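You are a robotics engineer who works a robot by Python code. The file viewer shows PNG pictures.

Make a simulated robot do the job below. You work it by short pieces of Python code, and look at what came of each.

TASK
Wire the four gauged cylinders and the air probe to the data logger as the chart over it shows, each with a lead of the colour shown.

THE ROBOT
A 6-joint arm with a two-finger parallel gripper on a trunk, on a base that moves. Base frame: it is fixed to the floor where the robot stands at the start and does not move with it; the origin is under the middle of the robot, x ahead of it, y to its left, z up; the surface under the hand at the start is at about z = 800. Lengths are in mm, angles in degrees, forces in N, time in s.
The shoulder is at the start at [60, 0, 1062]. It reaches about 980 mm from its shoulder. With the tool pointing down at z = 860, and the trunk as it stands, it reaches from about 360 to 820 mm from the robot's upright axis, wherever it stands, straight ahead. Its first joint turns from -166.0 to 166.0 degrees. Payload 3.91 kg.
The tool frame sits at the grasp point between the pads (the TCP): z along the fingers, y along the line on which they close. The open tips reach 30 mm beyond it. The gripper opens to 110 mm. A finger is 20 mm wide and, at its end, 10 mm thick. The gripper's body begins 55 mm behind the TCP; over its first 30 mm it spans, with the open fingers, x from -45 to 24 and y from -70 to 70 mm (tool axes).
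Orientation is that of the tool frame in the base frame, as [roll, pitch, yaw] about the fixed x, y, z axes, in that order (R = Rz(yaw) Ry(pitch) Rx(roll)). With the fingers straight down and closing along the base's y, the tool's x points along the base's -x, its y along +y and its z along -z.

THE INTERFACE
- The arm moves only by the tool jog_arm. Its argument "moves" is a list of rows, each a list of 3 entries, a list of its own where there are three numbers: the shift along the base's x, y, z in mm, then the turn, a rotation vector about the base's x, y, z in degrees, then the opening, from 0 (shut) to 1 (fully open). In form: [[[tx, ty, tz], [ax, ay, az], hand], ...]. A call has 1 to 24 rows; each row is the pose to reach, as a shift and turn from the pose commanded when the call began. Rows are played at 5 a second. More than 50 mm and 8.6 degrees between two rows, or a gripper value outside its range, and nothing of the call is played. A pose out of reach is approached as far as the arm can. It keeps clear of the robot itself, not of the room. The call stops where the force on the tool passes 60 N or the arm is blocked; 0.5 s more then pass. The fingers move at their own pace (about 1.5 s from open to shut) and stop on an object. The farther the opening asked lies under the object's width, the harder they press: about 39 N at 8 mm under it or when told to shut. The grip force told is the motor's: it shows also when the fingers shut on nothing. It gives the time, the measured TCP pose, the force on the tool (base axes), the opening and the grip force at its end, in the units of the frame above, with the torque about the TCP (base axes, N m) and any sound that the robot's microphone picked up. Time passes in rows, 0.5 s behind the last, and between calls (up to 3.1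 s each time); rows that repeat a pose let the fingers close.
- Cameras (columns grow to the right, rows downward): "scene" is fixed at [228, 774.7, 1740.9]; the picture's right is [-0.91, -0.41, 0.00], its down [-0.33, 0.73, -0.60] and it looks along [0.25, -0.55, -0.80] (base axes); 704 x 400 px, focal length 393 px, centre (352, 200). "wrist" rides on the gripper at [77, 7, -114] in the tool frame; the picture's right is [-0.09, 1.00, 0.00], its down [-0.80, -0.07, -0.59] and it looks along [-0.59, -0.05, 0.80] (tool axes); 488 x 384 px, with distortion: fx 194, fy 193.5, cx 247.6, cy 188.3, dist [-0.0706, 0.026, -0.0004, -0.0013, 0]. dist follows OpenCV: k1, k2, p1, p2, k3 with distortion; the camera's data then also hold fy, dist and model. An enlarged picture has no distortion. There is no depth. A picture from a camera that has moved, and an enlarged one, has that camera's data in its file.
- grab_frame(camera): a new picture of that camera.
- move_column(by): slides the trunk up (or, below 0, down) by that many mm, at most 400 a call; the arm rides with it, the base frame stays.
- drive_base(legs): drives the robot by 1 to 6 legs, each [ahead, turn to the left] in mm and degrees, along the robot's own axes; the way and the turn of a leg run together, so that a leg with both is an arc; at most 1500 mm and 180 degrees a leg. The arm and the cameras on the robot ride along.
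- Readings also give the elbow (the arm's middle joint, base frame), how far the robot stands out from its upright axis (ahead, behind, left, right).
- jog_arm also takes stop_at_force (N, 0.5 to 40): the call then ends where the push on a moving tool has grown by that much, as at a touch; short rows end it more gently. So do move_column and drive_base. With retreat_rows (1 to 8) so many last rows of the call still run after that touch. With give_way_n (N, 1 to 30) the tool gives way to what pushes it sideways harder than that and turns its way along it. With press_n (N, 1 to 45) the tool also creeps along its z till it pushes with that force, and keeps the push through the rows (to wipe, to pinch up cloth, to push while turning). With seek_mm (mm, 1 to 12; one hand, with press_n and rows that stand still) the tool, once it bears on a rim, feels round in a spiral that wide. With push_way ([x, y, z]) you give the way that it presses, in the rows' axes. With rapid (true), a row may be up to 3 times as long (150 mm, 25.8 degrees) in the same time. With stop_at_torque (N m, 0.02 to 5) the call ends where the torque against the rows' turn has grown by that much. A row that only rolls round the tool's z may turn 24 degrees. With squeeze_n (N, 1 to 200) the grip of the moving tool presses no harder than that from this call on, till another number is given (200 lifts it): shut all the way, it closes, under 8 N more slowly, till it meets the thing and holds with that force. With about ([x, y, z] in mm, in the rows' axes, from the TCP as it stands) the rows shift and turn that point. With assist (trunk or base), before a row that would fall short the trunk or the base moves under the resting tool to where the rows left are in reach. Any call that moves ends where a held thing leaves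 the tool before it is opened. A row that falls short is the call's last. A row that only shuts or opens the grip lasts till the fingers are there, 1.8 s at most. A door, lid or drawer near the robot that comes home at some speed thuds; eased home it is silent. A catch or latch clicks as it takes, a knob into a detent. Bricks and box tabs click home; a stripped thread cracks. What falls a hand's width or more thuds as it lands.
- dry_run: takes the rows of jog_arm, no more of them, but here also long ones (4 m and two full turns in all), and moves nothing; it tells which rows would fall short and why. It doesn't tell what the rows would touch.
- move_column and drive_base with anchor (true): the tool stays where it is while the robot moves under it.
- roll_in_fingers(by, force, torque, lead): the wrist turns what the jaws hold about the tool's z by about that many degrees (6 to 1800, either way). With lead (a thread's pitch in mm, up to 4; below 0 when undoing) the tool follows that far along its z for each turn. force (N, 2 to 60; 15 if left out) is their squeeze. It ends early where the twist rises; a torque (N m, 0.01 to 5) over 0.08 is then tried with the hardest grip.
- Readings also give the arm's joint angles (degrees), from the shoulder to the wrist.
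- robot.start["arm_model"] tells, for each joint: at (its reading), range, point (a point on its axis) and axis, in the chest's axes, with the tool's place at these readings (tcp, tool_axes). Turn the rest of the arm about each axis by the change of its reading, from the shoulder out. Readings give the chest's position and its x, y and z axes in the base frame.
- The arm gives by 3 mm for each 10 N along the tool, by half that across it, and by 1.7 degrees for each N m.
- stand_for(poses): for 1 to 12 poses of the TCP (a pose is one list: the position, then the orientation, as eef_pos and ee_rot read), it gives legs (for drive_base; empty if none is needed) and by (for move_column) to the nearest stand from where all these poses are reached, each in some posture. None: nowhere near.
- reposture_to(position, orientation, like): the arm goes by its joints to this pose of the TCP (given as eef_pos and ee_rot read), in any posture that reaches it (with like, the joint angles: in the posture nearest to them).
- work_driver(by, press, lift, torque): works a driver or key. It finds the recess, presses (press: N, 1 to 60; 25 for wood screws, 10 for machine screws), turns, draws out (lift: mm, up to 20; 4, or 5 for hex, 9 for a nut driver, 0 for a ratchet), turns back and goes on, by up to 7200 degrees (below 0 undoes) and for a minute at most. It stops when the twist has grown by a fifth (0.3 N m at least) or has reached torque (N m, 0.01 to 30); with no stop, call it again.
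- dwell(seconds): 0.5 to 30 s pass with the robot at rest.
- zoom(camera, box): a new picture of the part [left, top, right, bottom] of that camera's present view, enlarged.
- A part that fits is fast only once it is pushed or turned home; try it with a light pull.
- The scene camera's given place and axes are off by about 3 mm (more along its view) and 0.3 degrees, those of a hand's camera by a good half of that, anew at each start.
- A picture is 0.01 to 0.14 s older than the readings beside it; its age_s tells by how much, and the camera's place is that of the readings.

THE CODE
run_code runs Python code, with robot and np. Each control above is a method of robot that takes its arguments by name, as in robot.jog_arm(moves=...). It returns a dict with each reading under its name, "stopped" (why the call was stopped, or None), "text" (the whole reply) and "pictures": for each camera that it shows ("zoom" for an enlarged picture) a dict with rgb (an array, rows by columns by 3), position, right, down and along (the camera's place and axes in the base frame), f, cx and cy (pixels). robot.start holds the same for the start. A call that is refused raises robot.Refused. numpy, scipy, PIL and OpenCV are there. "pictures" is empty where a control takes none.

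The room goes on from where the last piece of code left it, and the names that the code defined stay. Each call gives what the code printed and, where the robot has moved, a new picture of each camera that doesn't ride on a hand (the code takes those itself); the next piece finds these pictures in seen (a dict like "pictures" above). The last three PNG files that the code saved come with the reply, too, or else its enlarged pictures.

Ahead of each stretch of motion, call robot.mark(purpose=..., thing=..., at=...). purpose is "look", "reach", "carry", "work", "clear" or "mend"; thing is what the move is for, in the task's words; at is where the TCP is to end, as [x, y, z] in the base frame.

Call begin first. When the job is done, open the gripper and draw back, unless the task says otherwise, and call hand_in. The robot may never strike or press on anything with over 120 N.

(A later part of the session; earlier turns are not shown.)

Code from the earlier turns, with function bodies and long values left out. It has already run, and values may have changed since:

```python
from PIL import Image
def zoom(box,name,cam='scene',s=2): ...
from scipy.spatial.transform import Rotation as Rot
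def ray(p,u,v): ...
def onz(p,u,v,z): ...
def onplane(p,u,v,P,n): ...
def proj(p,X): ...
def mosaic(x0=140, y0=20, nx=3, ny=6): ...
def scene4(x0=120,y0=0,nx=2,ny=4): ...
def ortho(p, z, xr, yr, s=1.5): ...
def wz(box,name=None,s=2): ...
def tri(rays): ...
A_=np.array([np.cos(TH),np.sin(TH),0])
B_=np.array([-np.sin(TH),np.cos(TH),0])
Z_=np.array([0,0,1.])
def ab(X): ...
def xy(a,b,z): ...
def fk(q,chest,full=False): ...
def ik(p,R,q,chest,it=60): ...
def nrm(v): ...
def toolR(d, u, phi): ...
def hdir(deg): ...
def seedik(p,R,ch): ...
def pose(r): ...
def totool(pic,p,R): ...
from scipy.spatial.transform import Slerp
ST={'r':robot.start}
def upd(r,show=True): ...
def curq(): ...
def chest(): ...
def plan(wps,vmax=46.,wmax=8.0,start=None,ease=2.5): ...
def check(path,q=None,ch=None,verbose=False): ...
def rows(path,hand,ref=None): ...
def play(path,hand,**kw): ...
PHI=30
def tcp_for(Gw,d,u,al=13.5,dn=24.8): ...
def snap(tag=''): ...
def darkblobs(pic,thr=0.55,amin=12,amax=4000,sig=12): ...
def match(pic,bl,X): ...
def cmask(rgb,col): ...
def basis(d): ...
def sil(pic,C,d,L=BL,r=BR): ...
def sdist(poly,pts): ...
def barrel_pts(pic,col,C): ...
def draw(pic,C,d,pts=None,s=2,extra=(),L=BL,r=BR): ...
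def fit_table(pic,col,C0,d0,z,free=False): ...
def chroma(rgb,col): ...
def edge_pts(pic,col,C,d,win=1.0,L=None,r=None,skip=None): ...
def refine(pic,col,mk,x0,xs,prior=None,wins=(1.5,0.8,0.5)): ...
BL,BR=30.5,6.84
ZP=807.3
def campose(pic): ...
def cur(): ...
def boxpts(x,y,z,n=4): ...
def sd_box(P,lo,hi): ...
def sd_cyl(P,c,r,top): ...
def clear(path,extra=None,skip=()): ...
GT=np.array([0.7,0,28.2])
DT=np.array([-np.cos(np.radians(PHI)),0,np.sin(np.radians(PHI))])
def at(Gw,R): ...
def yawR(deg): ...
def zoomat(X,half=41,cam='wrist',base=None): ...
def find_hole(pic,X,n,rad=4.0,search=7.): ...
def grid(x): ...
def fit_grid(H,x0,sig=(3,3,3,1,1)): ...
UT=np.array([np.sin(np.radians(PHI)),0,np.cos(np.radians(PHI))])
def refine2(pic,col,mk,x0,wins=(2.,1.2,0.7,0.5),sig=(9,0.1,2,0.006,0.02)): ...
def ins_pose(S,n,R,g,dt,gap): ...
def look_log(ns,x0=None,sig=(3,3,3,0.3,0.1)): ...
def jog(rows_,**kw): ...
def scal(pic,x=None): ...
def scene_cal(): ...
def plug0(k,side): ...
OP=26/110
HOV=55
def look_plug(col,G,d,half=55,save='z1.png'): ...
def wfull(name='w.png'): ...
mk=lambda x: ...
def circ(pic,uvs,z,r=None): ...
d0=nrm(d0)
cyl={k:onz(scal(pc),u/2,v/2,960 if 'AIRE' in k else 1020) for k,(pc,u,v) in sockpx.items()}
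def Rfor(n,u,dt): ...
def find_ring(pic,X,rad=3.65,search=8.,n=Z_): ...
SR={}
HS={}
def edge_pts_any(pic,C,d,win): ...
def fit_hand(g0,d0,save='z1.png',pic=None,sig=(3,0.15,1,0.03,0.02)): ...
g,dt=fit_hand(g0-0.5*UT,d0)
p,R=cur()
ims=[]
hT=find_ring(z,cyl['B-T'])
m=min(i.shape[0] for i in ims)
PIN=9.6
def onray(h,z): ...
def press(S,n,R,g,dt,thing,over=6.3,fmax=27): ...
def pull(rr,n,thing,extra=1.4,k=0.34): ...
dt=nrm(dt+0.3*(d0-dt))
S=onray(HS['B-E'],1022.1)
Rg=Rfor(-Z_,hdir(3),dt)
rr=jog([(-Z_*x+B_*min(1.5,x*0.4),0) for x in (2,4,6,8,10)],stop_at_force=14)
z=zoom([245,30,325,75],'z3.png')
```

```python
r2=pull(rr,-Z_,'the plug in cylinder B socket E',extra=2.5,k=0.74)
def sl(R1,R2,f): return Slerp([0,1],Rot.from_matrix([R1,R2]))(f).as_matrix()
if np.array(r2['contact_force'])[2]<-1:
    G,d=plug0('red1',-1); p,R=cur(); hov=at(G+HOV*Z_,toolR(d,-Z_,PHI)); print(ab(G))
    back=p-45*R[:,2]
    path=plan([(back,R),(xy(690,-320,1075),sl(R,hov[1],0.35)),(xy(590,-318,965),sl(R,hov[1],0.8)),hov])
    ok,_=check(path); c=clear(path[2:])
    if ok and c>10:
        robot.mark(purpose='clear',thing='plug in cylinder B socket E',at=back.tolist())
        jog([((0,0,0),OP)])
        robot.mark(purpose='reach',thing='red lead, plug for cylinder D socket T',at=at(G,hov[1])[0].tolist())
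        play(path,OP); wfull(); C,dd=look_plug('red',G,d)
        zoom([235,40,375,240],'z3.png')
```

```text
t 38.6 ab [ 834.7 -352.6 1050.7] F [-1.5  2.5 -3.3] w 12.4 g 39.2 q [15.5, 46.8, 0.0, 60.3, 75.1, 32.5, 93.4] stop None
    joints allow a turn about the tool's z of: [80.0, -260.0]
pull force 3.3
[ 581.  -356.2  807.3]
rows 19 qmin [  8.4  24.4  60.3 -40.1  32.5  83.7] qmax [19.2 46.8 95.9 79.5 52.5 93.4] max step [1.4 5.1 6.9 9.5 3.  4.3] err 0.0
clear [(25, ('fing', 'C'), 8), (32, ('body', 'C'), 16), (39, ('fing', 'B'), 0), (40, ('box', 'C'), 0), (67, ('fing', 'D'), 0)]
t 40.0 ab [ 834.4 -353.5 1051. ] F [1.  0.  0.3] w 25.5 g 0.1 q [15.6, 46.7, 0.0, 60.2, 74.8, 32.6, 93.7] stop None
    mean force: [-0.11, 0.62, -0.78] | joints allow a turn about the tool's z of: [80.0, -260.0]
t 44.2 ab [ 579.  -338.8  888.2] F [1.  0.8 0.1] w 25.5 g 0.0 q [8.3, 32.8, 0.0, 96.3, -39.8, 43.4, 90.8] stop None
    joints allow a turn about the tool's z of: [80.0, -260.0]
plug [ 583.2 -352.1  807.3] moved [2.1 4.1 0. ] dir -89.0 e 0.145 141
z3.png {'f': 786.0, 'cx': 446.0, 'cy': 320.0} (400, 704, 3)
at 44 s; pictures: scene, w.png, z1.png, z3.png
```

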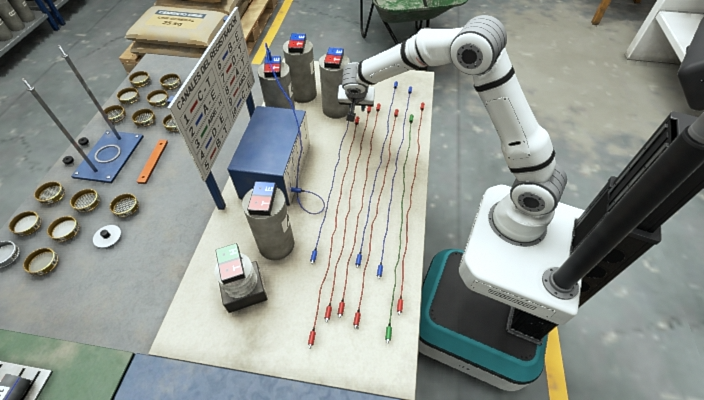

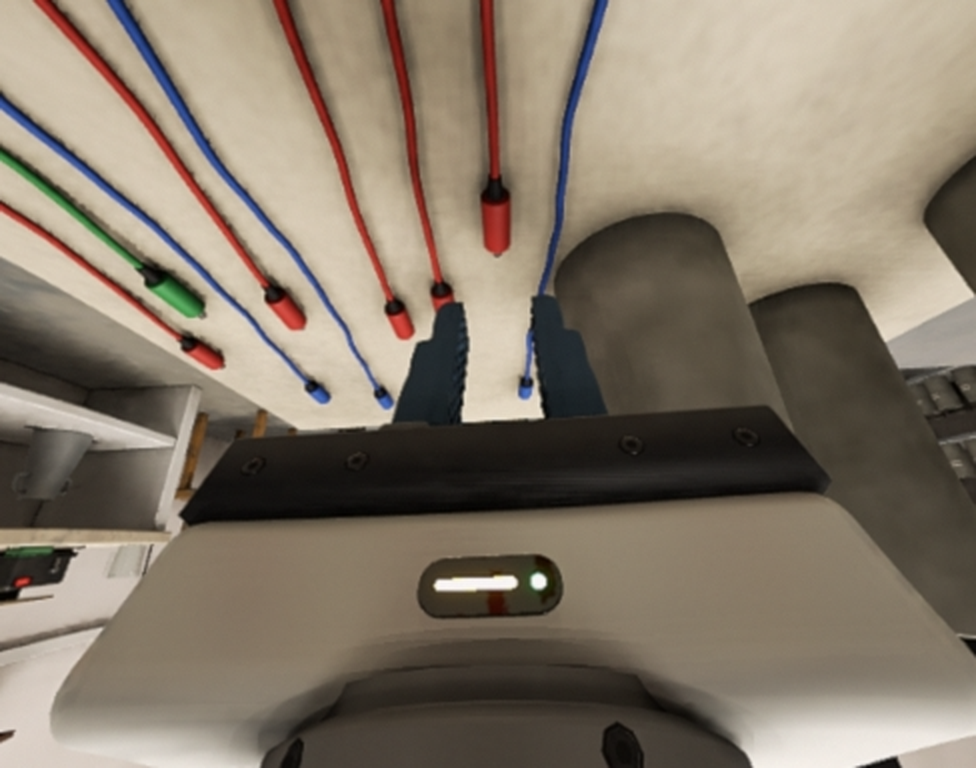

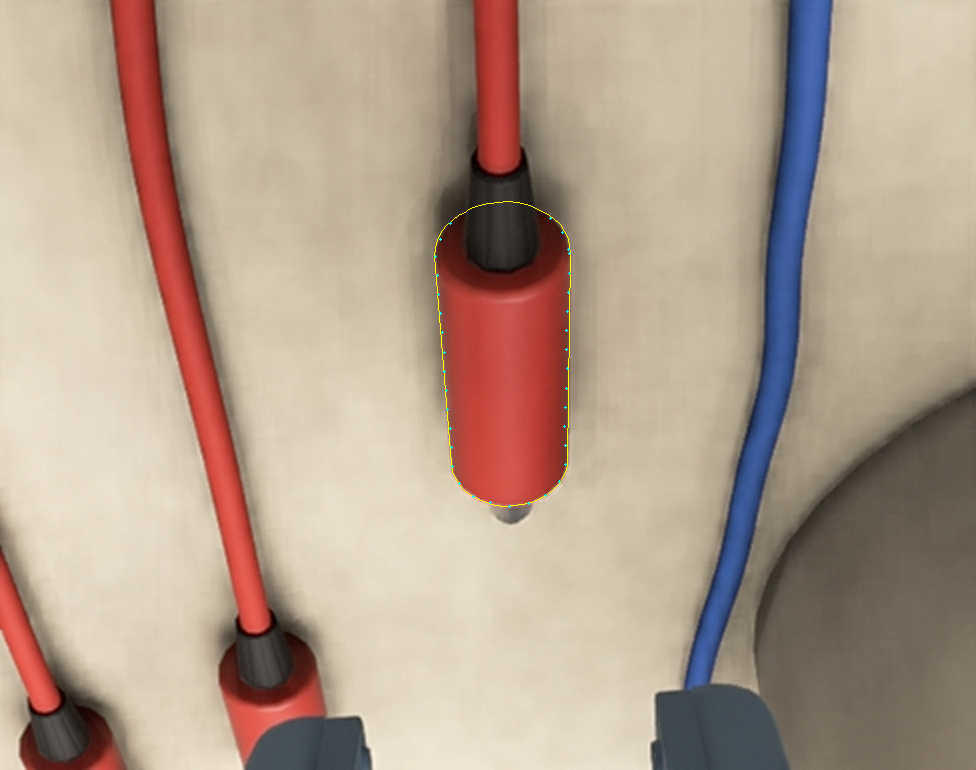

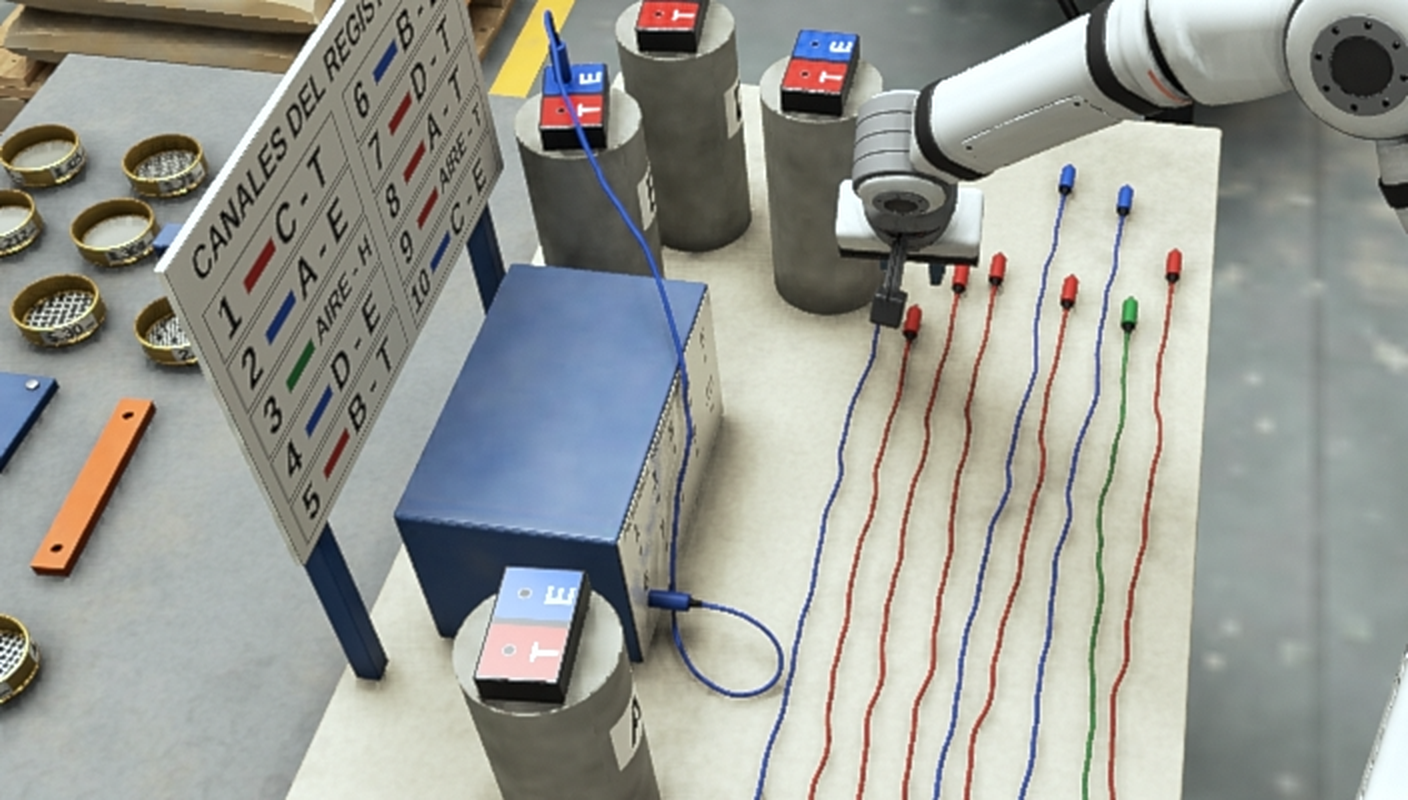

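```python
G0=GT-1.24*UT+0.8*DT
def grasp(C,dd,thing,op=OP,ztcp=829.6,back=0.,side=0.,yaw=0.):
    dd=Rot.from_rotvec(np.radians(yaw)*Z_).apply(dd)
    R=toolR(dd,-Z_,PHI); pt=C-(14.0+back)*dd+side*np.cross(Z_,dd); pt[2]=ztcp
    p,_=cur(); h=p[2]-pt[2]
    path=plan([(pt+min(22,0.45*h)*Z_,R),(pt+4*Z_,R)],vmax=22,ease=2)+[(pt+1*Z_,R),(pt,R),(pt,R)]
    robot.mark(purpose='reach',thing=thing,at=pt.tolist())
    rr=play(path,[op]*(len(path)-1)+[0]); print('grasp off',ab(cur()[0]-pt))
    return rr
rr=grasp(C,dd,'red lead, plug for cylinder D socket T')
g,dt=fit_hand(G0,DT,sig=(3,0.1,1,0.01,0.02))
p,R=cur()
Rg=Rfor(-Z_,hdir(0),dt); pre=ins_pose(cyl['D-T']+2*Z_,-Z_,Rg,g,dt,26)
path=plan([(p+xy(0,14,40),R),(xy(620,-305,990),sl(R,Rg,0.35)),(xy(725,-345,1090),sl(R,Rg,0.75)),(pre[0]+xy(-8,22,20),Rg),pre])
ok,_=check(path); c=clear(path[1:])
```

```text
t 46.4 ab [ 583.6 -339.3  830.9] F [-0.8  0.6 -0.8] w 12.4 g 39.5 q [7.9, 38.8, 0.0, 95.9, -43.7, 41.4, 98.5] stop None
    joints allow a turn about the tool's z of: [70.0, -270.0]
grasp off [ 1.9 -2.1  1.6]
in hand: along -1.86 down 0.00 y -0.13 pitch 0.1 yaw 0.6 n 50 55
rows 20 qmin [  6.4  26.8  45.3 -43.7  41.4  92. ] qmax [ 23.5  50.6  95.9  52.7  53.1 116.3] max step [1.6 4.9 7.1 7.4 3.  3.3] err 0.0
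clear [(19, ('fing', 'C'), 8), (33, ('fing', 'D'), 18), (34, ('body', 'C'), 4), (50, ('box', 'C'), 18), (59, ('fing', 'B'), 15)]
at 46 s; pictures: scene, z1.png
```

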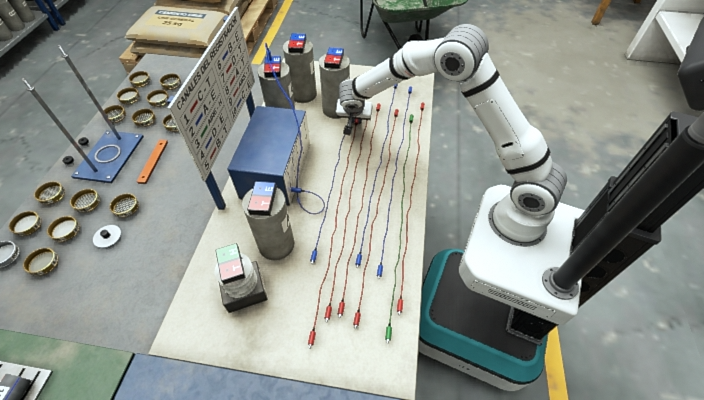

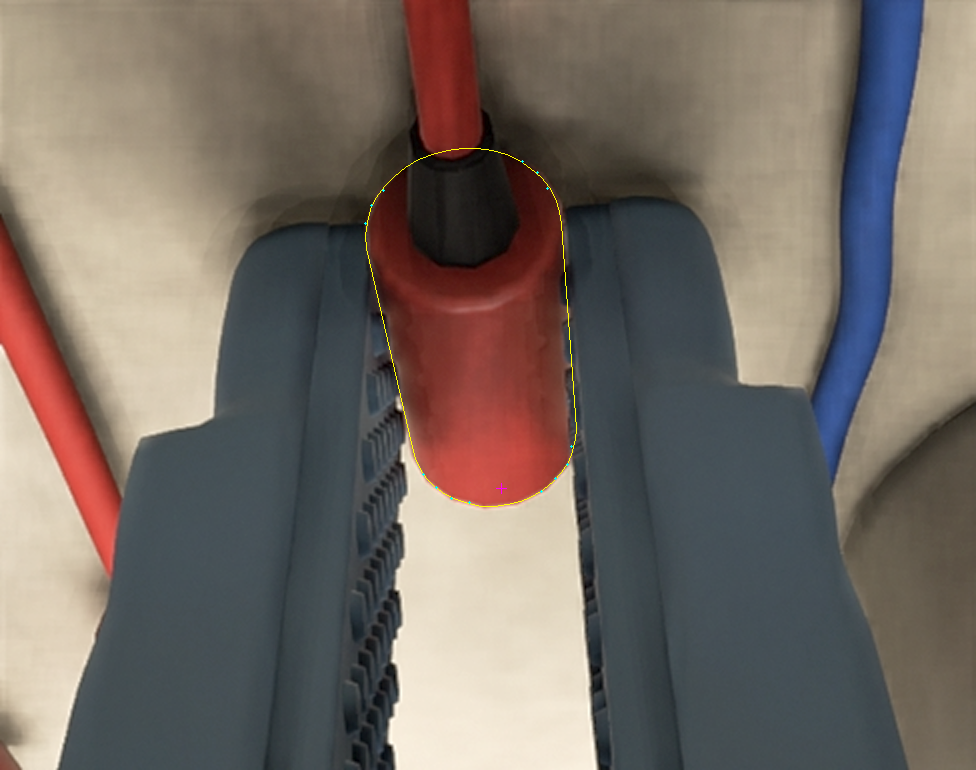

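```python
g,dt=fit_hand(G0+0.3*UT,DT,sig=(3,0.6,1,0.003,0.02),save=None)
robot.mark(purpose='carry',thing='red lead to cylinder D socket T',at=pre[0].tolist())
play(path,0); wfull()
SP=42.4
def look_cyl(name,g,dt,zg=None):
    base=name.rsplit('-',1)[0]; ks=[k for k in cyl if k.rsplit('-',1)[0]==base]; HS={}
    for k in ks:
        h=find_ring(zoomat(cyl[k]),cyl[k]); X,e=tri([h['ray'],SR[k]])
        print(k,ab(h['P']),'r',round(h['r'],2),'inl',round(h['inl'],2),'con',round(h['con']),'tri',ab(X),e); h['tri']=X
        if h['inl']>0.55: HS[k]=h
    if len(HS)==2:
        o=h['ray'][0]; z0=cyl[ks[0]][2]; s=np.linalg.norm(HS[ks[0]]['P']-HS[ks[1]]['P']); zz=o[2]-(o[2]-z0)*SP/s; print('z by spacing %.1f'%zz)
    return HS
def scene_check(name,HS,zs,g,dt,save='z3.png'):
    p,R=cur(); S=onray(HS[name],zs[1]); uv=proj(scal(seen['scene']),S+12*Z_)[0]
    z=scal(robot.zoom(camera='scene',box=[int(uv[0]-30),int(uv[1]-17),int(uv[0]+30),int(uv[1]+17)])['pictures']['zoom'])
    hs={k:find_ring(z,onray(HS[k],zs[1]),search=6) for k in HS}; kb=max(hs,key=lambda k:hs[k]['inl']); print('scene ring',kb,hs[kb]['inl']); ims=[]
    for zz in zs:
        off=proj(z,hs[kb]['P'])[0]-proj(z,onray(HS[kb],zz))[0]; z2=dict(z,cx=z['cx']+off[0],cy=z['cy']+off[1])
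        Cw=p+R@g; dw=R@dt; S=onray(HS[name],zz)
        im=draw(z2,Cw,dw,extra=[S,Cw+dw*(BL/2+PIN)],s=3); u,v=(proj(z,S+18*Z_)[0]*3).astype(int)
        ims.append(im[max(v-330,0):v+300,max(u-230,0):u+230]); print(zz,'pin-socket',ab(Cw+dw*(BL/2+PIN)-S))
    m=min(i.shape[0] for i in ims); Image.fromarray(np.hstack([i[:m] for i in ims])).save(save)
g,dt=fit_hand(g,dt,sig=(3,0.1,1,0.02,0.02))
HS=look_cyl('D-T',g,dt)
if 'D-T' in HS: scene_check('D-T',HS,(1019.5,1021,1022.5),g,dt)
```

```text
in hand: along -1.68 down -0.17 y -0.14 pitch -0.0 yaw 0.6 n 49 55
t 50.9 ab [ 786.8 -454.5 1075.2] F [0.5 0.6 0.1] w 12.4 g 39.0 q [23.4, 50.7, 0.0, 44.9, 50.7, 44.0, 117.1] stop None
    joints allow a turn about the tool's z of: [50.0, -290.0]
in hand: along -0.04 down -0.00 y 0.09 pitch -0.5 yaw -0.3 n 54 55
D-E [ 816.5 -494.2 1020. ] r 3.66 inl 1.0 con 19 tri [ 814.8 -493.7 1022.4] [0.5, 0.5]
D-T [ 812.1 -451.5 1020. ] r 3.63 inl 1.0 con 31 tri [ 810.4 -451.6 1022.3] [0.6, 0.6]
z by spacing 1022.3
scene ring D-T 0.95
1019.5 pin-socket [-2.4 -4.3 18.2]
1021 pin-socket [-1.7 -4.2 16.7]
1022.5 pin-socket [-1.  -4.1 15.2]
at 51 s; pictures: scene, w.png, z1.png, z3.png
```

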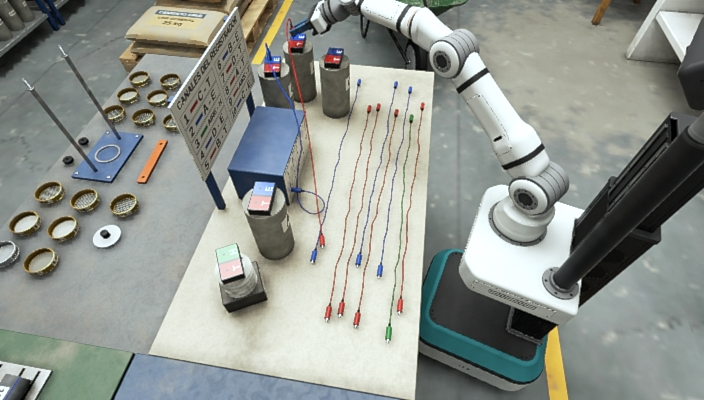

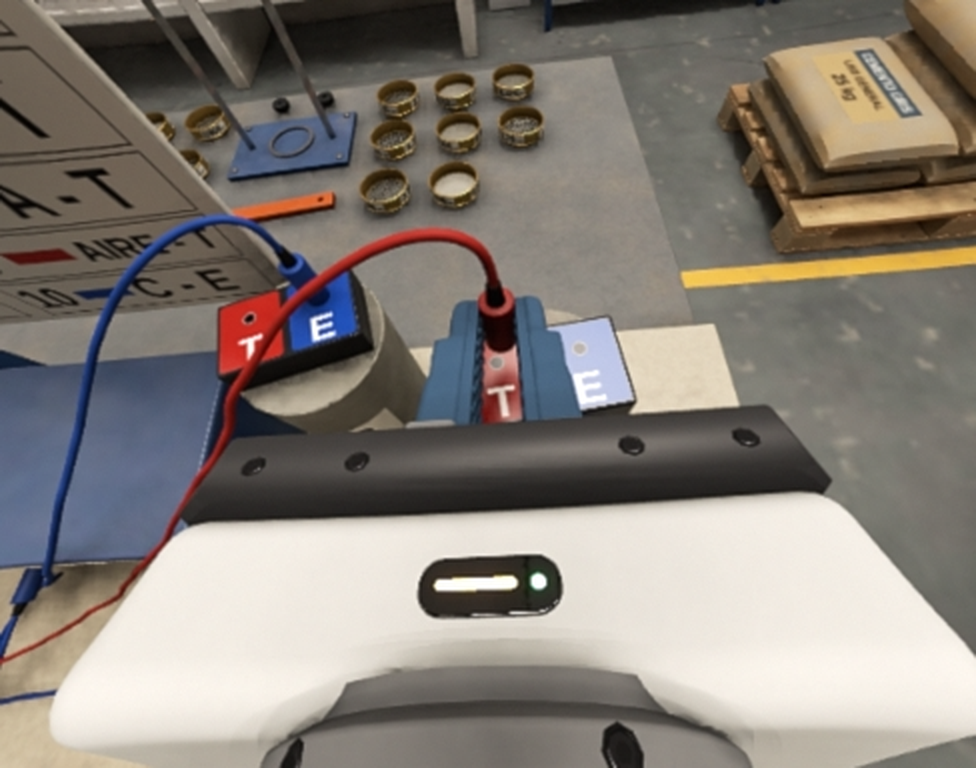

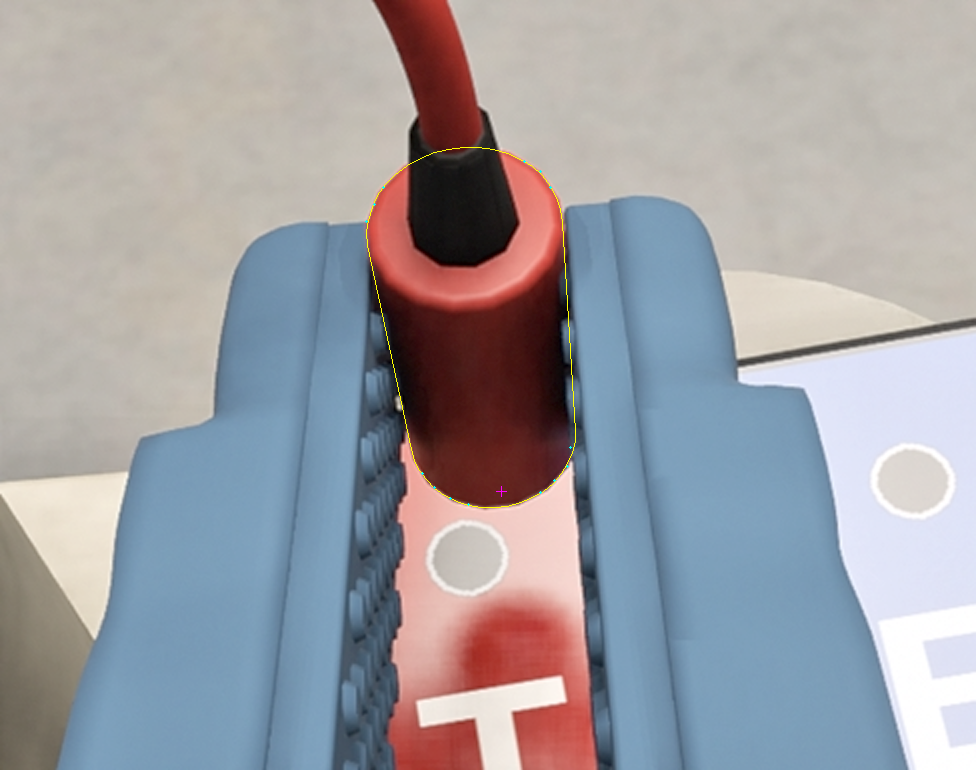

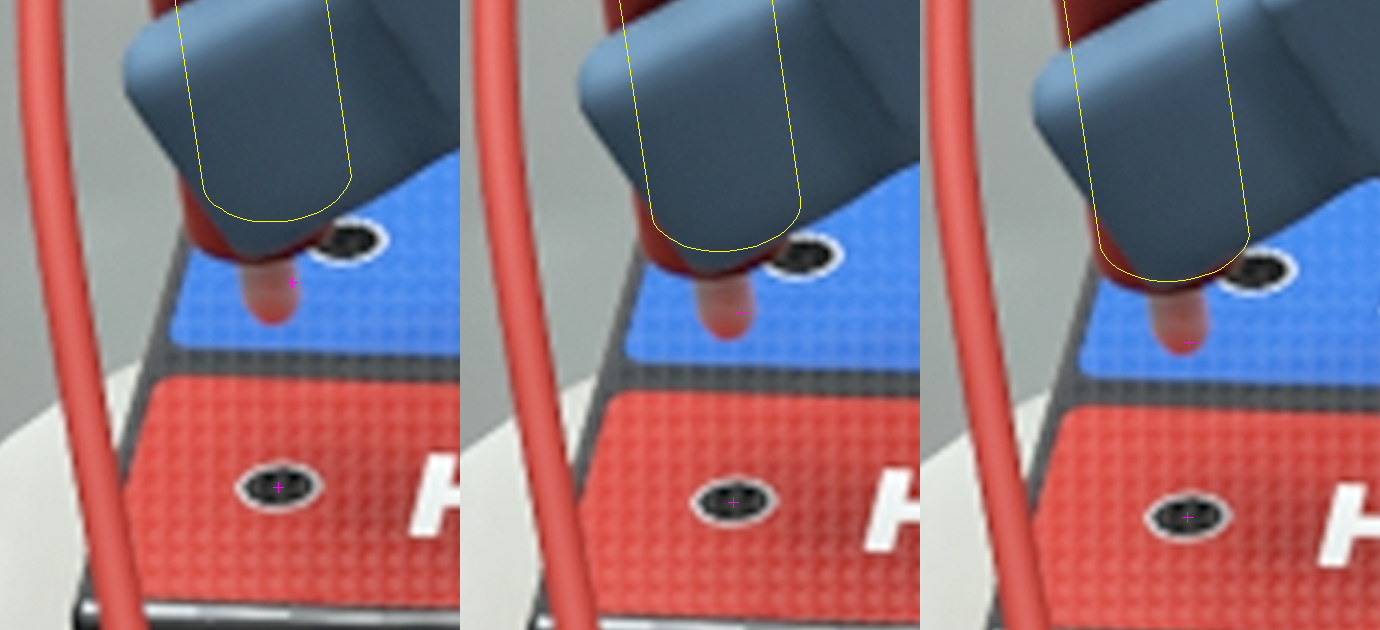

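```python
def press(S,n,R,g,dt,thing,over=6.3,fmax=27,step=2.5):
    p,Rc=cur(); home=ins_pose(S,n,R,g,dt,0)[0]; gap=(home-p)@n; lat=home-p-gap*n
    print('gap %.1f lat'%gap,ab(lat),'turn',np.degrees(Rot.from_matrix(R@Rc.T).as_rotvec()))
    s_=Slerp([0,1],Rot.from_matrix([Rc,R])); path=[]
    k=max(2,int(np.ceil((gap-PIN-4)/4)))
    for i in range(1,k+1):
        f=min(1,i/max(k-0.5,1)); f=f*(2-f); path.append((home-(gap+(PIN+4-gap)*i/k)*n-(1-f)*lat,s_(f).as_matrix()))
    m=int(np.ceil((PIN+4+over)/step))
    for x in np.linspace(PIN+4,-over,m+1)[1:]: path.append((home-x*n,R))
    robot.mark(purpose='work',thing=thing,at=home.tolist())
    rr=play(path,0,stop_at_force=fmax); off=cur()[0]-home; F=-np.array(rr['contact_force'])@n
    rr['snap']='snap' in rr['text']; rr['k']=(over-off@n)/max(F,1); print('at',ab(off),'snap',rr['snap'],'k %.2f'%rr['k'])
    return rr
Rg=Rfor(-Z_,hdir(0),dt)
rr=press(onray(HS['D-T'],1023.7),-Z_,Rg,g,dt,'press red plug into cylinder D socket T',over=16)
if rr['snap'] and not rr['stopped']: r2=pull(rr,-Z_,'the plug in cylinder D socket T',extra=2.5,k=rr['k'])
zoom([255,130,395,290],'z3.png')
zoom([265,15,345,60],'z2.png')
```

```text
gap 24.1 lat [-0.2  4.1  0. ] turn [ 0.1 -1.   0.2]
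t 54.3 ab [ 785.4 -449.8 1049.1] F [ 3.  -0.3 20.9] w 12.4 g 39.4 q [23.4, 49.7, 0.0, 52.3, 60.2, 39.1, 106.0] stop None
    joints allow a turn about the tool's z of: [60.0, -280.0] | heard: snap
at [-0.8 -1.6 -1.5] snap True k 0.69
t 55.1 ab [ 787.4 -451.7 1051.5] F [-2.   2.1 -1.9] w 12.4 g 39.6 q [23.4, 50.2, 0.0, 50.1, 56.4, 41.1, 110.2] stop None
    joints allow a turn about the tool's z of: [60.0, -280.0]
pull force 1.9
z3.png {'f': 982.5, 'cx': 419.5, 'cy': 175.0} (400, 704, 3)
z2.png {'f': 3458.4, 'cx': 765.6, 'cy': 1630.0} (400, 704, 3)
at 55 s; pictures: scene, z3.png, z2.png
```

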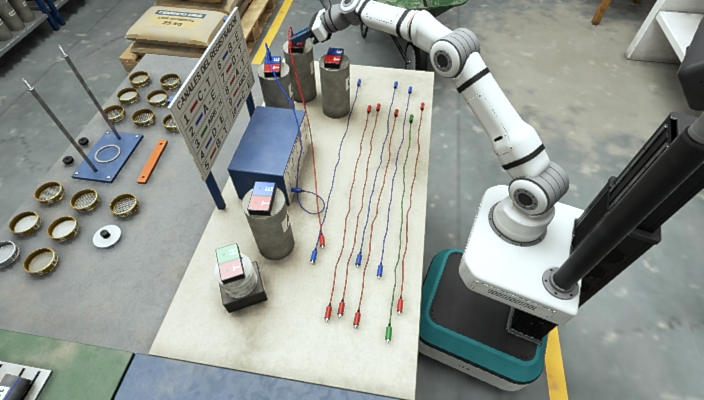

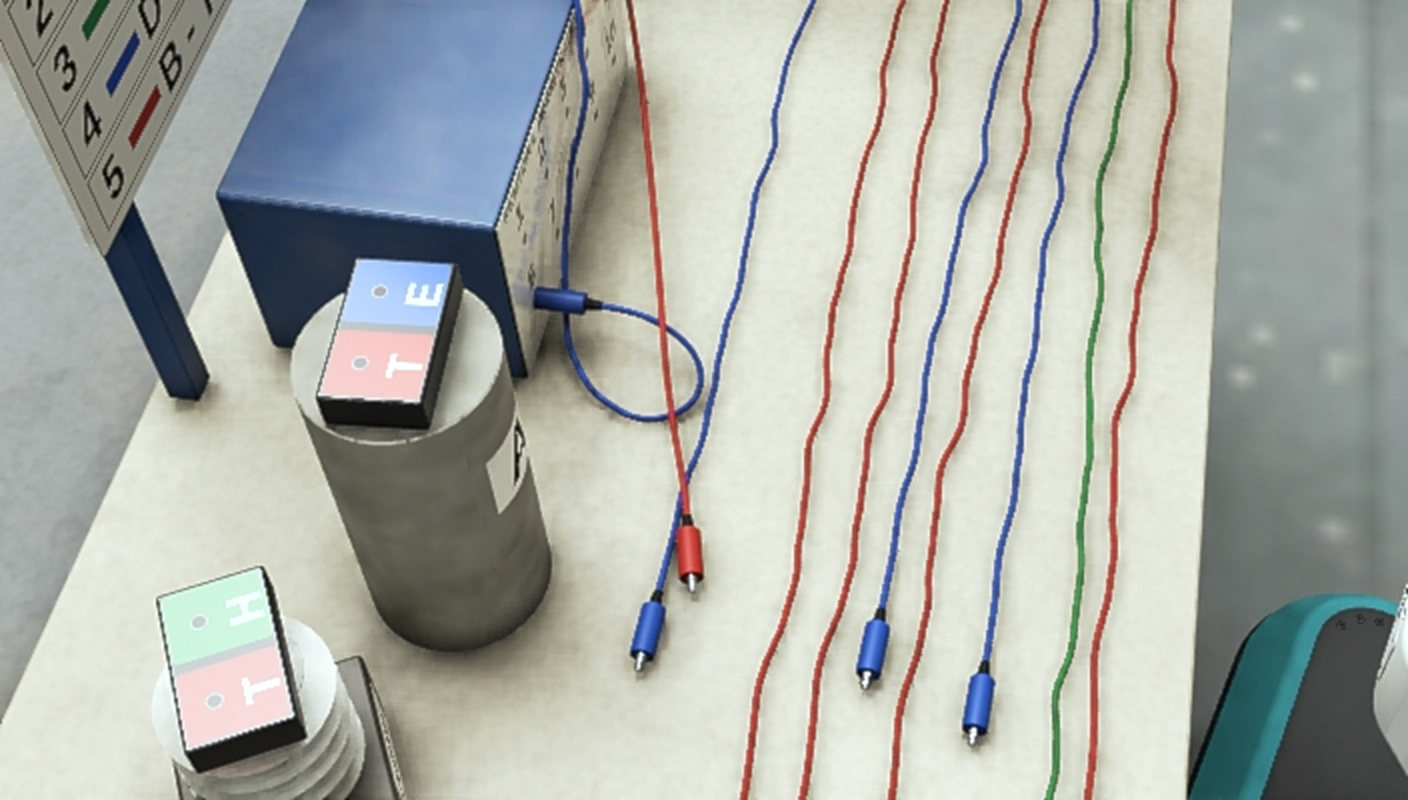

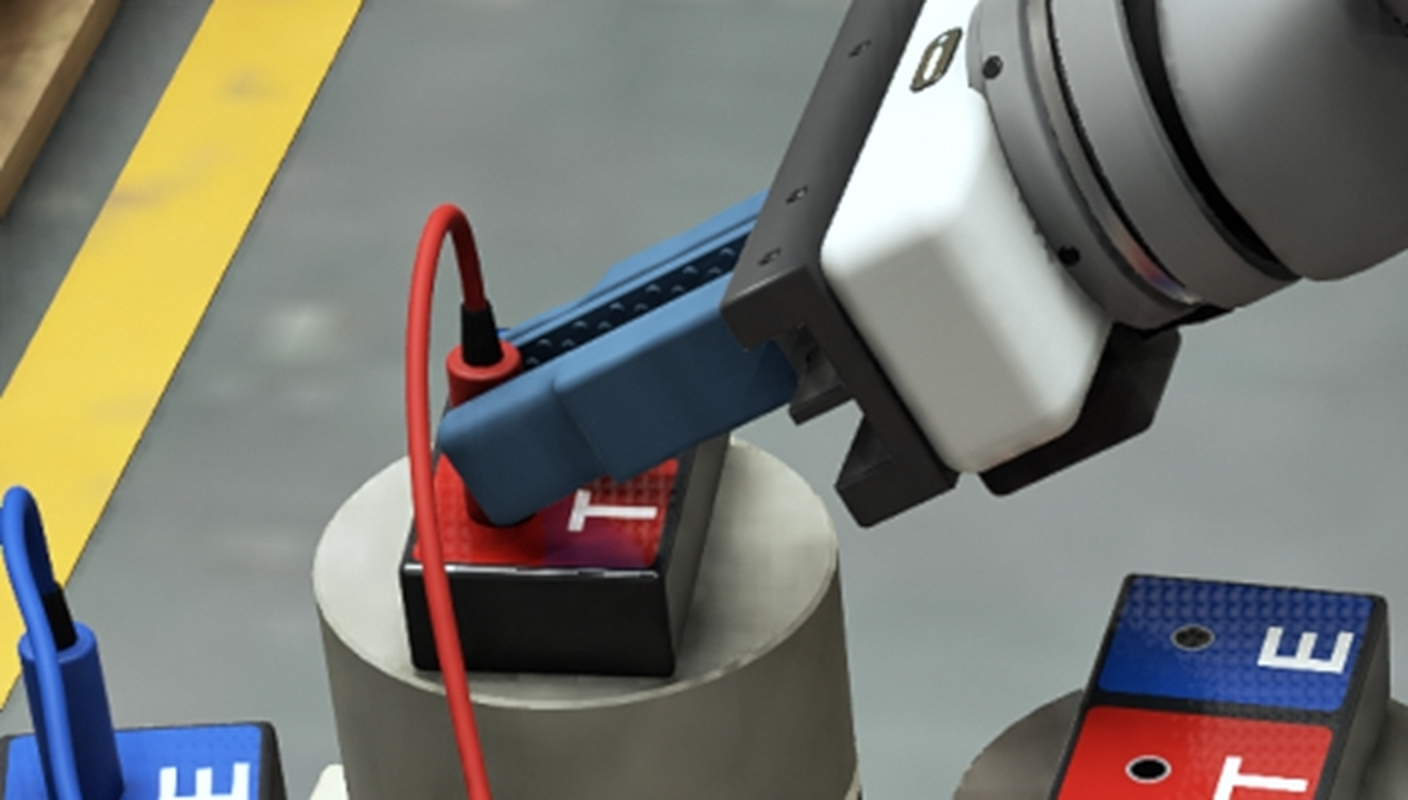

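```python
def scene_plug(col,uv,dirdeg,z=None):
    z_=scal(robot.zoom(camera='scene',box=[int(uv[0]-30),int(uv[1]-17),int(uv[0]+30),int(uv[1]+17)])['pictures']['zoom'])
    C0=onz(scal(seen['scene']),*uv,ZP); C,dd,pts,e,_=fit_table(z_,col,C0,hdir(dirdeg),ZP)
    print('scene plug',ab(C),'dir %.0f'%np.degrees(np.arctan2(dd@B_,dd@A_)),'e %.2f'%e); return C,dd
def ikpose(P,kind):
    seed={'L':[-30,30,100,40,45,-95],'R':[15,35,95,-40,45,95],'log':[-8,30,100,10,20,-15],'cR':[20,45,60,60,38,105],'cL':[-42,28,92,-78,40,-75]}[kind]
    q,e=ik(P[0],P[1],seed,chest()); return q
def jvia(goal,kind,vias,q0=None):
    """vias: list of (position, fraction of the joint-space way)"""
    q0=curq() if q0 is None else q0; q1=ikpose(goal,kind)
    return [(np.array(pp,float),fk(q0+(q1-q0)*f,chest())[1]) for pp,f in vias]+[goal]
def plan24(w,**kw):
    for wm,vm in ((8.0,46),(8.45,49),(9.5,49),(10.5,50),(11.5,54),(12.5,58),(14,62)):
        path=plan(w,vmax=vm,wmax=wm,**kw)
        if len(path)<=24: break
    print('wmax',wm); return path,({'rapid':True} if wm>8.5 else {})
G,d=scene_plug('red',(303.5+0+ (690-690),241),105) if False else scene_plug('red',(322,241),105)
p,R=cur(); hov=at(G+HOV*Z_,toolR(d,-Z_,PHI)); back=p-45*R[:,2]
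w=[(back,R)]+jvia(hov,'L',[(xy(660,-370,1115),0.2),(xy(590,-210,1080),0.45),(xy(565,-30,1010),0.7),(xy(580,95,935),0.92)])
path,kw=plan24(w); ok,_=check(path,verbose=True); c=clear(path[2:])
```

```text
scene plug [600.7 147.6 807.3] dir 106 e 0.22
wmax 14
[ 769.3 -453.  1060.5] [ 24.4  47.4  53.9  57.7  41.4 108.2] 0.0
[ 732.  -446.9 1080.6] [ 26.2  40.9  62.7  60.4  42.1 102.8] 0.0
[ 702.3 -426.4 1098. ] [27.2 35.9 67.9 59.9 46.5 89.7] 0.0
[ 687.1 -408.6 1107. ] [27.3 33.6 69.5 57.5 50.6 78.7] 0.0
[ 673.9 -389.7 1112.8] [27.1 31.6 70.9 54.7 54.2 68. ] 0.0
[ 656.7 -365.5 1114.9] [26.6 28.6 74.2 52.4 56.9 56.3] 0.0
[ 638.9 -337.1 1111.9] [25.8 25.5 78.7 50.9 59.  43.8] 0.0
[ 624.1 -307.5 1106.1] [24.5 22.8 82.8 49.4 60.6 31.4] 0.0
[ 611.  -275.9 1098.3] [22.8 20.3 87.  47.9 61.6 19.2] 0.0
[ 599.  -241.2 1088.8] [20.6 17.9 91.3 46.6 61.9  7.1] 0.0
[ 588.1 -202.5 1077.9] [17.8 15.5 95.9 46.1 61.8 -5.2] 0.0
[ 579.2 -164.4 1065.7] [ 14.7  13.9  99.7  45.9  61.6 -17.3] 0.0
[ 572.4 -128.6 1052.7] [ 11.4  13.  102.6  45.1  61.4 -28.6] 0.0
[ 567.5  -93.7 1038.8] [  7.6  12.8 104.6  43.7  61.  -39.2] 0.0
[ 564.8  -58.9 1023.7] [  3.4  13.1 106.   41.9  60.2 -48.9] 0.0
[ 565.4  -23.6 1006.8] [ -1.3  14.3 106.3  39.8  59.3 -57.9] 0.0
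[567.3   8.3 990.8] [ -5.4  16.2 105.9  38.4  59.  -67.6] 0.0
[569.6  36.  975.8] [ -8.7  18.5 104.9  37.5  59.5 -78. ] 0.0
[572.9  61.6 960. ] [-11.8  21.2 103.3  36.6  60.3 -88.6] 0.0
[578.1  87.6 941. ] [-14.9  24.6 101.   35.6  61.1 -99.1] 0.0
[589.1 114.2 914.8] [ -18.    29.5   97.5   34.5   61.7 -109.7] 0.0
[600.1 129.2 894.8] [ -19.6   33.4   94.1   33.8   62.6 -116.6] 0.0
[604.4 134.6 887.1] [ -20.2   35.    92.7   33.5   62.9 -119.2] 0.0
rows 23 qmin [ -20.2   12.8   50.1   33.5   41.1 -119.2] qmax [ 27.3  50.2 106.3  60.4  62.9 110.2] max step [ 4.7  6.5  8.7  2.8  4.4 13.1] err 0.0
clear [(38, ('body', 'A'), 20), (51, ('fing', 'C'), 0), (60, ('cam', 'logger'), 20), (62, ('body', 'logger'), 20), (68, ('fing', 'D'), 0)]
at 55 s; pictures: 151_zoom.png
```

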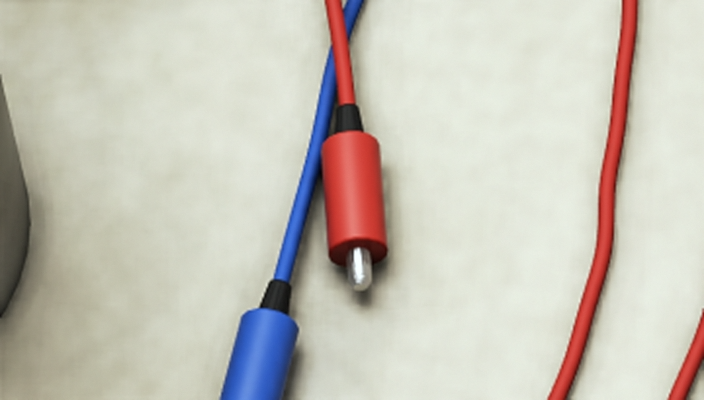

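```python
robot.mark(purpose='clear',thing='plug in cylinder D socket T',at=back.tolist())
jog([((0,0,0),OP)])
robot.mark(purpose='reach',thing='red lead, free plug for logger channel 7',at=at(G,hov[1])[0].tolist())
play(path,OP,**kw); wfull(); C,dd=look_plug('red',G,d)
```

```text
t 55.8 ab [ 786.1 -452.5 1051.9] F [-1.  -0.6  0. ] w 25.6 g 0.1 q [23.4, 50.3, 0.0, 49.9, 56.1, 40.9, 110.1] stop None
    mean force: [-0.92, 0.99, -0.83] | joints allow a turn about the tool's z of: [60.0, -280.0]
t 60.9 ab [601.9 136.  891. ] F [-0.9 -0.3 -0.2] w 25.6 g 0.0 q [-20.5, 34.5, 0.0, 92.9, 33.2, 62.8, -118.6] stop None
    joints allow a turn about the tool's z of: [290.0, -50.0]
plug [600.5 145.3 807.3] moved [-0.2 -2.3  0. ] dir 105.7 e 0.055 141
at 61 s; pictures: scene, w.png, z1.png
```

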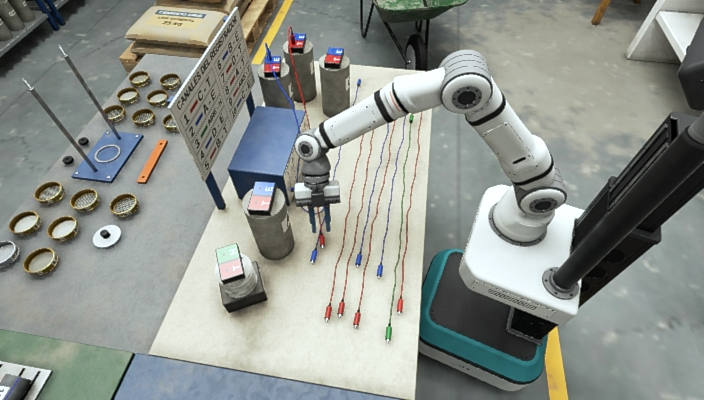

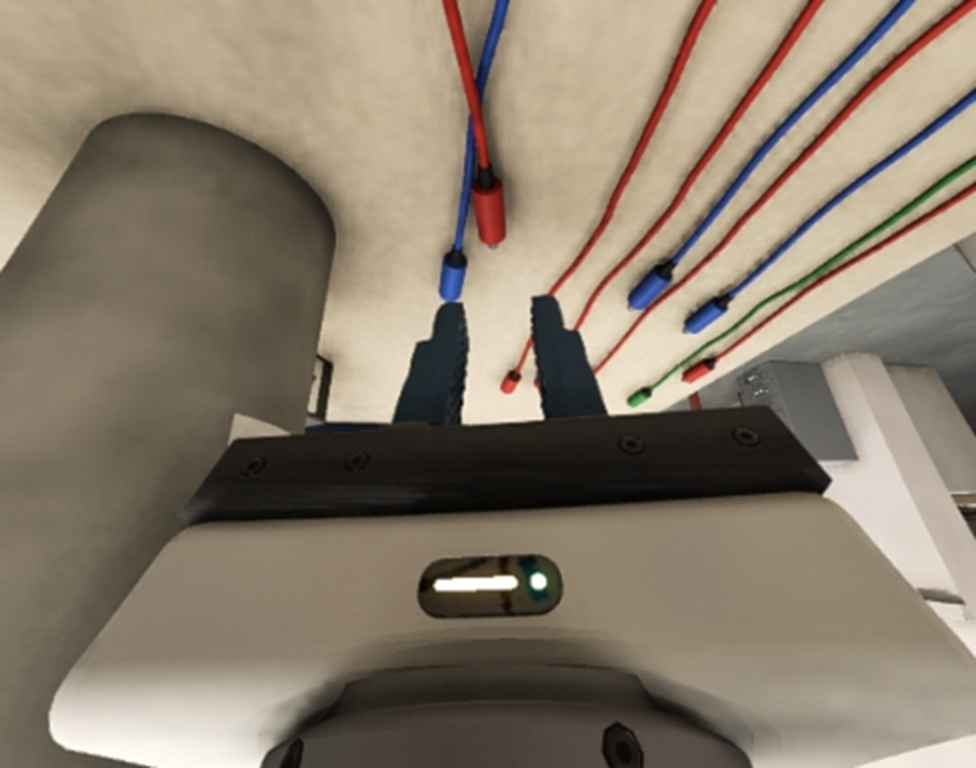

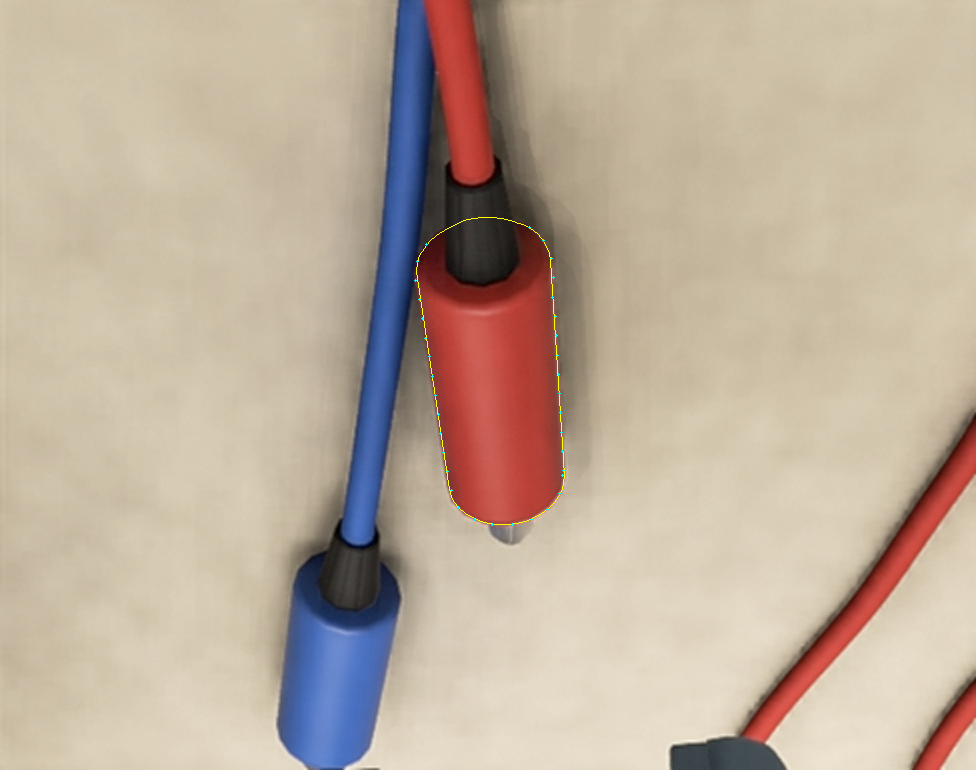

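```python
def grasp_nudge(C,dd,thing,sgn,shift=13.,ztcp=829.6):
    R=toolR(dd,-Z_,PHI); pt=C-14.0*dd; pt[2]=ztcp; s=sgn*np.cross(Z_,dd)
    path=plan([(pt+24*Z_+3*s,R),(pt+7*Z_+3.5*s,R)],vmax=22,ease=2); n=len(path)
    path+=[(pt+h*Z_+x*s,R) for h,x in((6,0.45*shift+1),(6,0.8*shift),(5,shift),(2,shift+.5),(0,shift+.5),(0,shift+.5))]
    robot.mark(purpose='reach',thing=thing,at=path[-1][0].tolist())
    rr=play(path,[OP]*n+[19/110]*5+[0]); print('grasp off',ab(cur()[0]-path[-1][0])); return rr
rr=grasp_nudge(C,dd,'red lead, free plug for logger channel 7',+1)
g,dt=fit_hand(G0+0.5*UT,DT,sig=(3,0.6,1,0.003,0.02))
```

```text
t 63.6 ab [595.9 129.8 832.9] F [ 4.4  2.9 14.9] w 12.6 g 39.1 q [-19.7, 38.1, 0.0, 97.1, 36.8, 56.2, -124.7] stop None
    joints allow a turn about the tool's z of: [290.0, -40.0]
grasp off [3.8 1.  3.7]
in hand: along -8.70 down 0.49 y 0.21 pitch -0.0 yaw 0.5 n 27 34
at 64 s; pictures: scene, z1.png
```

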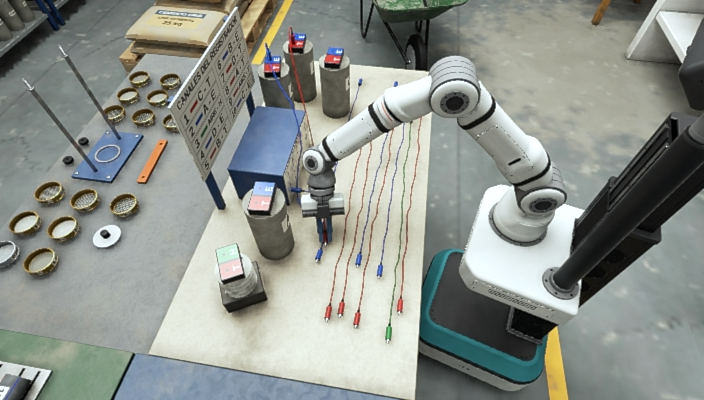

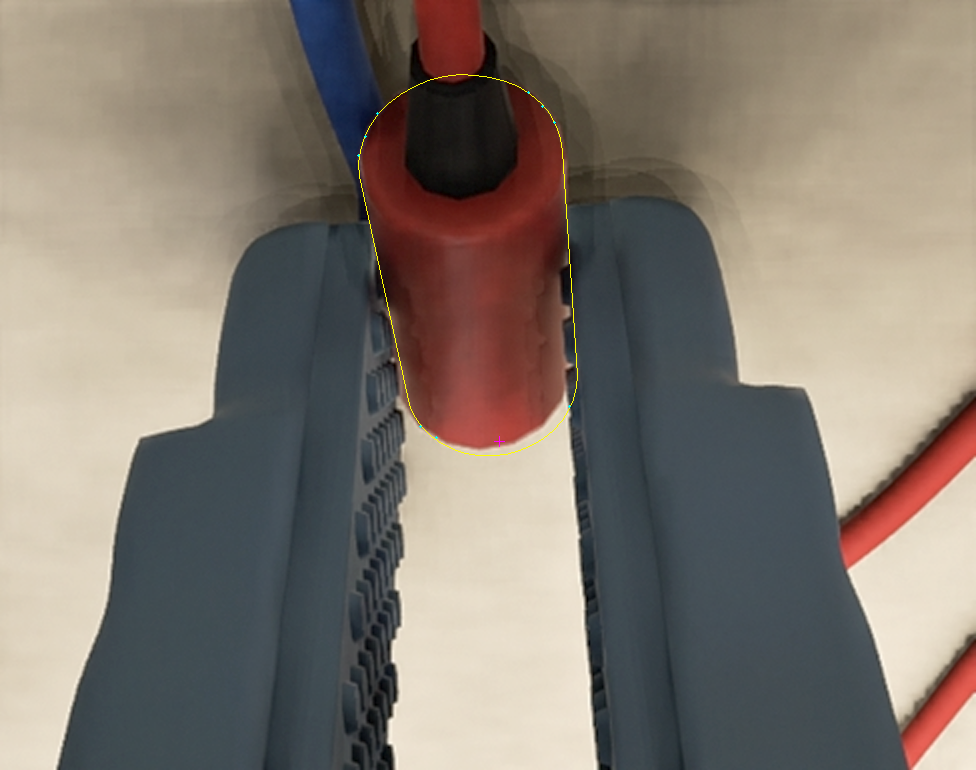

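```python
pic=wz([205,120,295,191]); T=totool(pic,*cur())
mkh=lambda x:(GT+x[0]*DT+x[1]*UT+np.array([0,x[2],0]),nrm(DT+x[3]*UT+np.array([0,x[4],0])))
for x0 in ([-3,2,0,0,0],[-6,0.5,0,0,0],[-5,1,0,-0.05,0]):
    x,pts,e=refine2(T,'red',mkh,x0,sig=(20,10,2,0.1,0.03)); print(x[:3].round(2).tolist(),np.degrees(x[3:]),e,len(pts))
Image.fromarray(draw(T,*mkh(x),pts)).save('z1.png')
p,R=cur(); print('plug z',(p+R@mkh(x)[0])[2],Rot.from_matrix(R).as_euler('xyz',degrees=True),ST['r']['wrist_torque'])
z=scal(robot.zoom(camera='scene',box=[295,225,355,259])['pictures']['zoom'])
Image.fromarray(draw(z,p+R@mkh(x)[0],R@mkh(x)[1])).save('z2.png')
```

```text
[-7.72, 0.25, -0.04] [ 1.5 -1.1] 0.05333740034485594 135
[-7.76, 0.23, -0.04] [ 1.5 -1.1] 0.054060915873501356 135
[-7.73, 0.24, -0.04] [ 1.5 -1.1] 0.05378450545399156 135
plug z 808.2780159544019 [-179.1   30.2  -59.4] [0.26, -0.16, -0.04]
at 64 s; pictures: z1.png, z2.png
```

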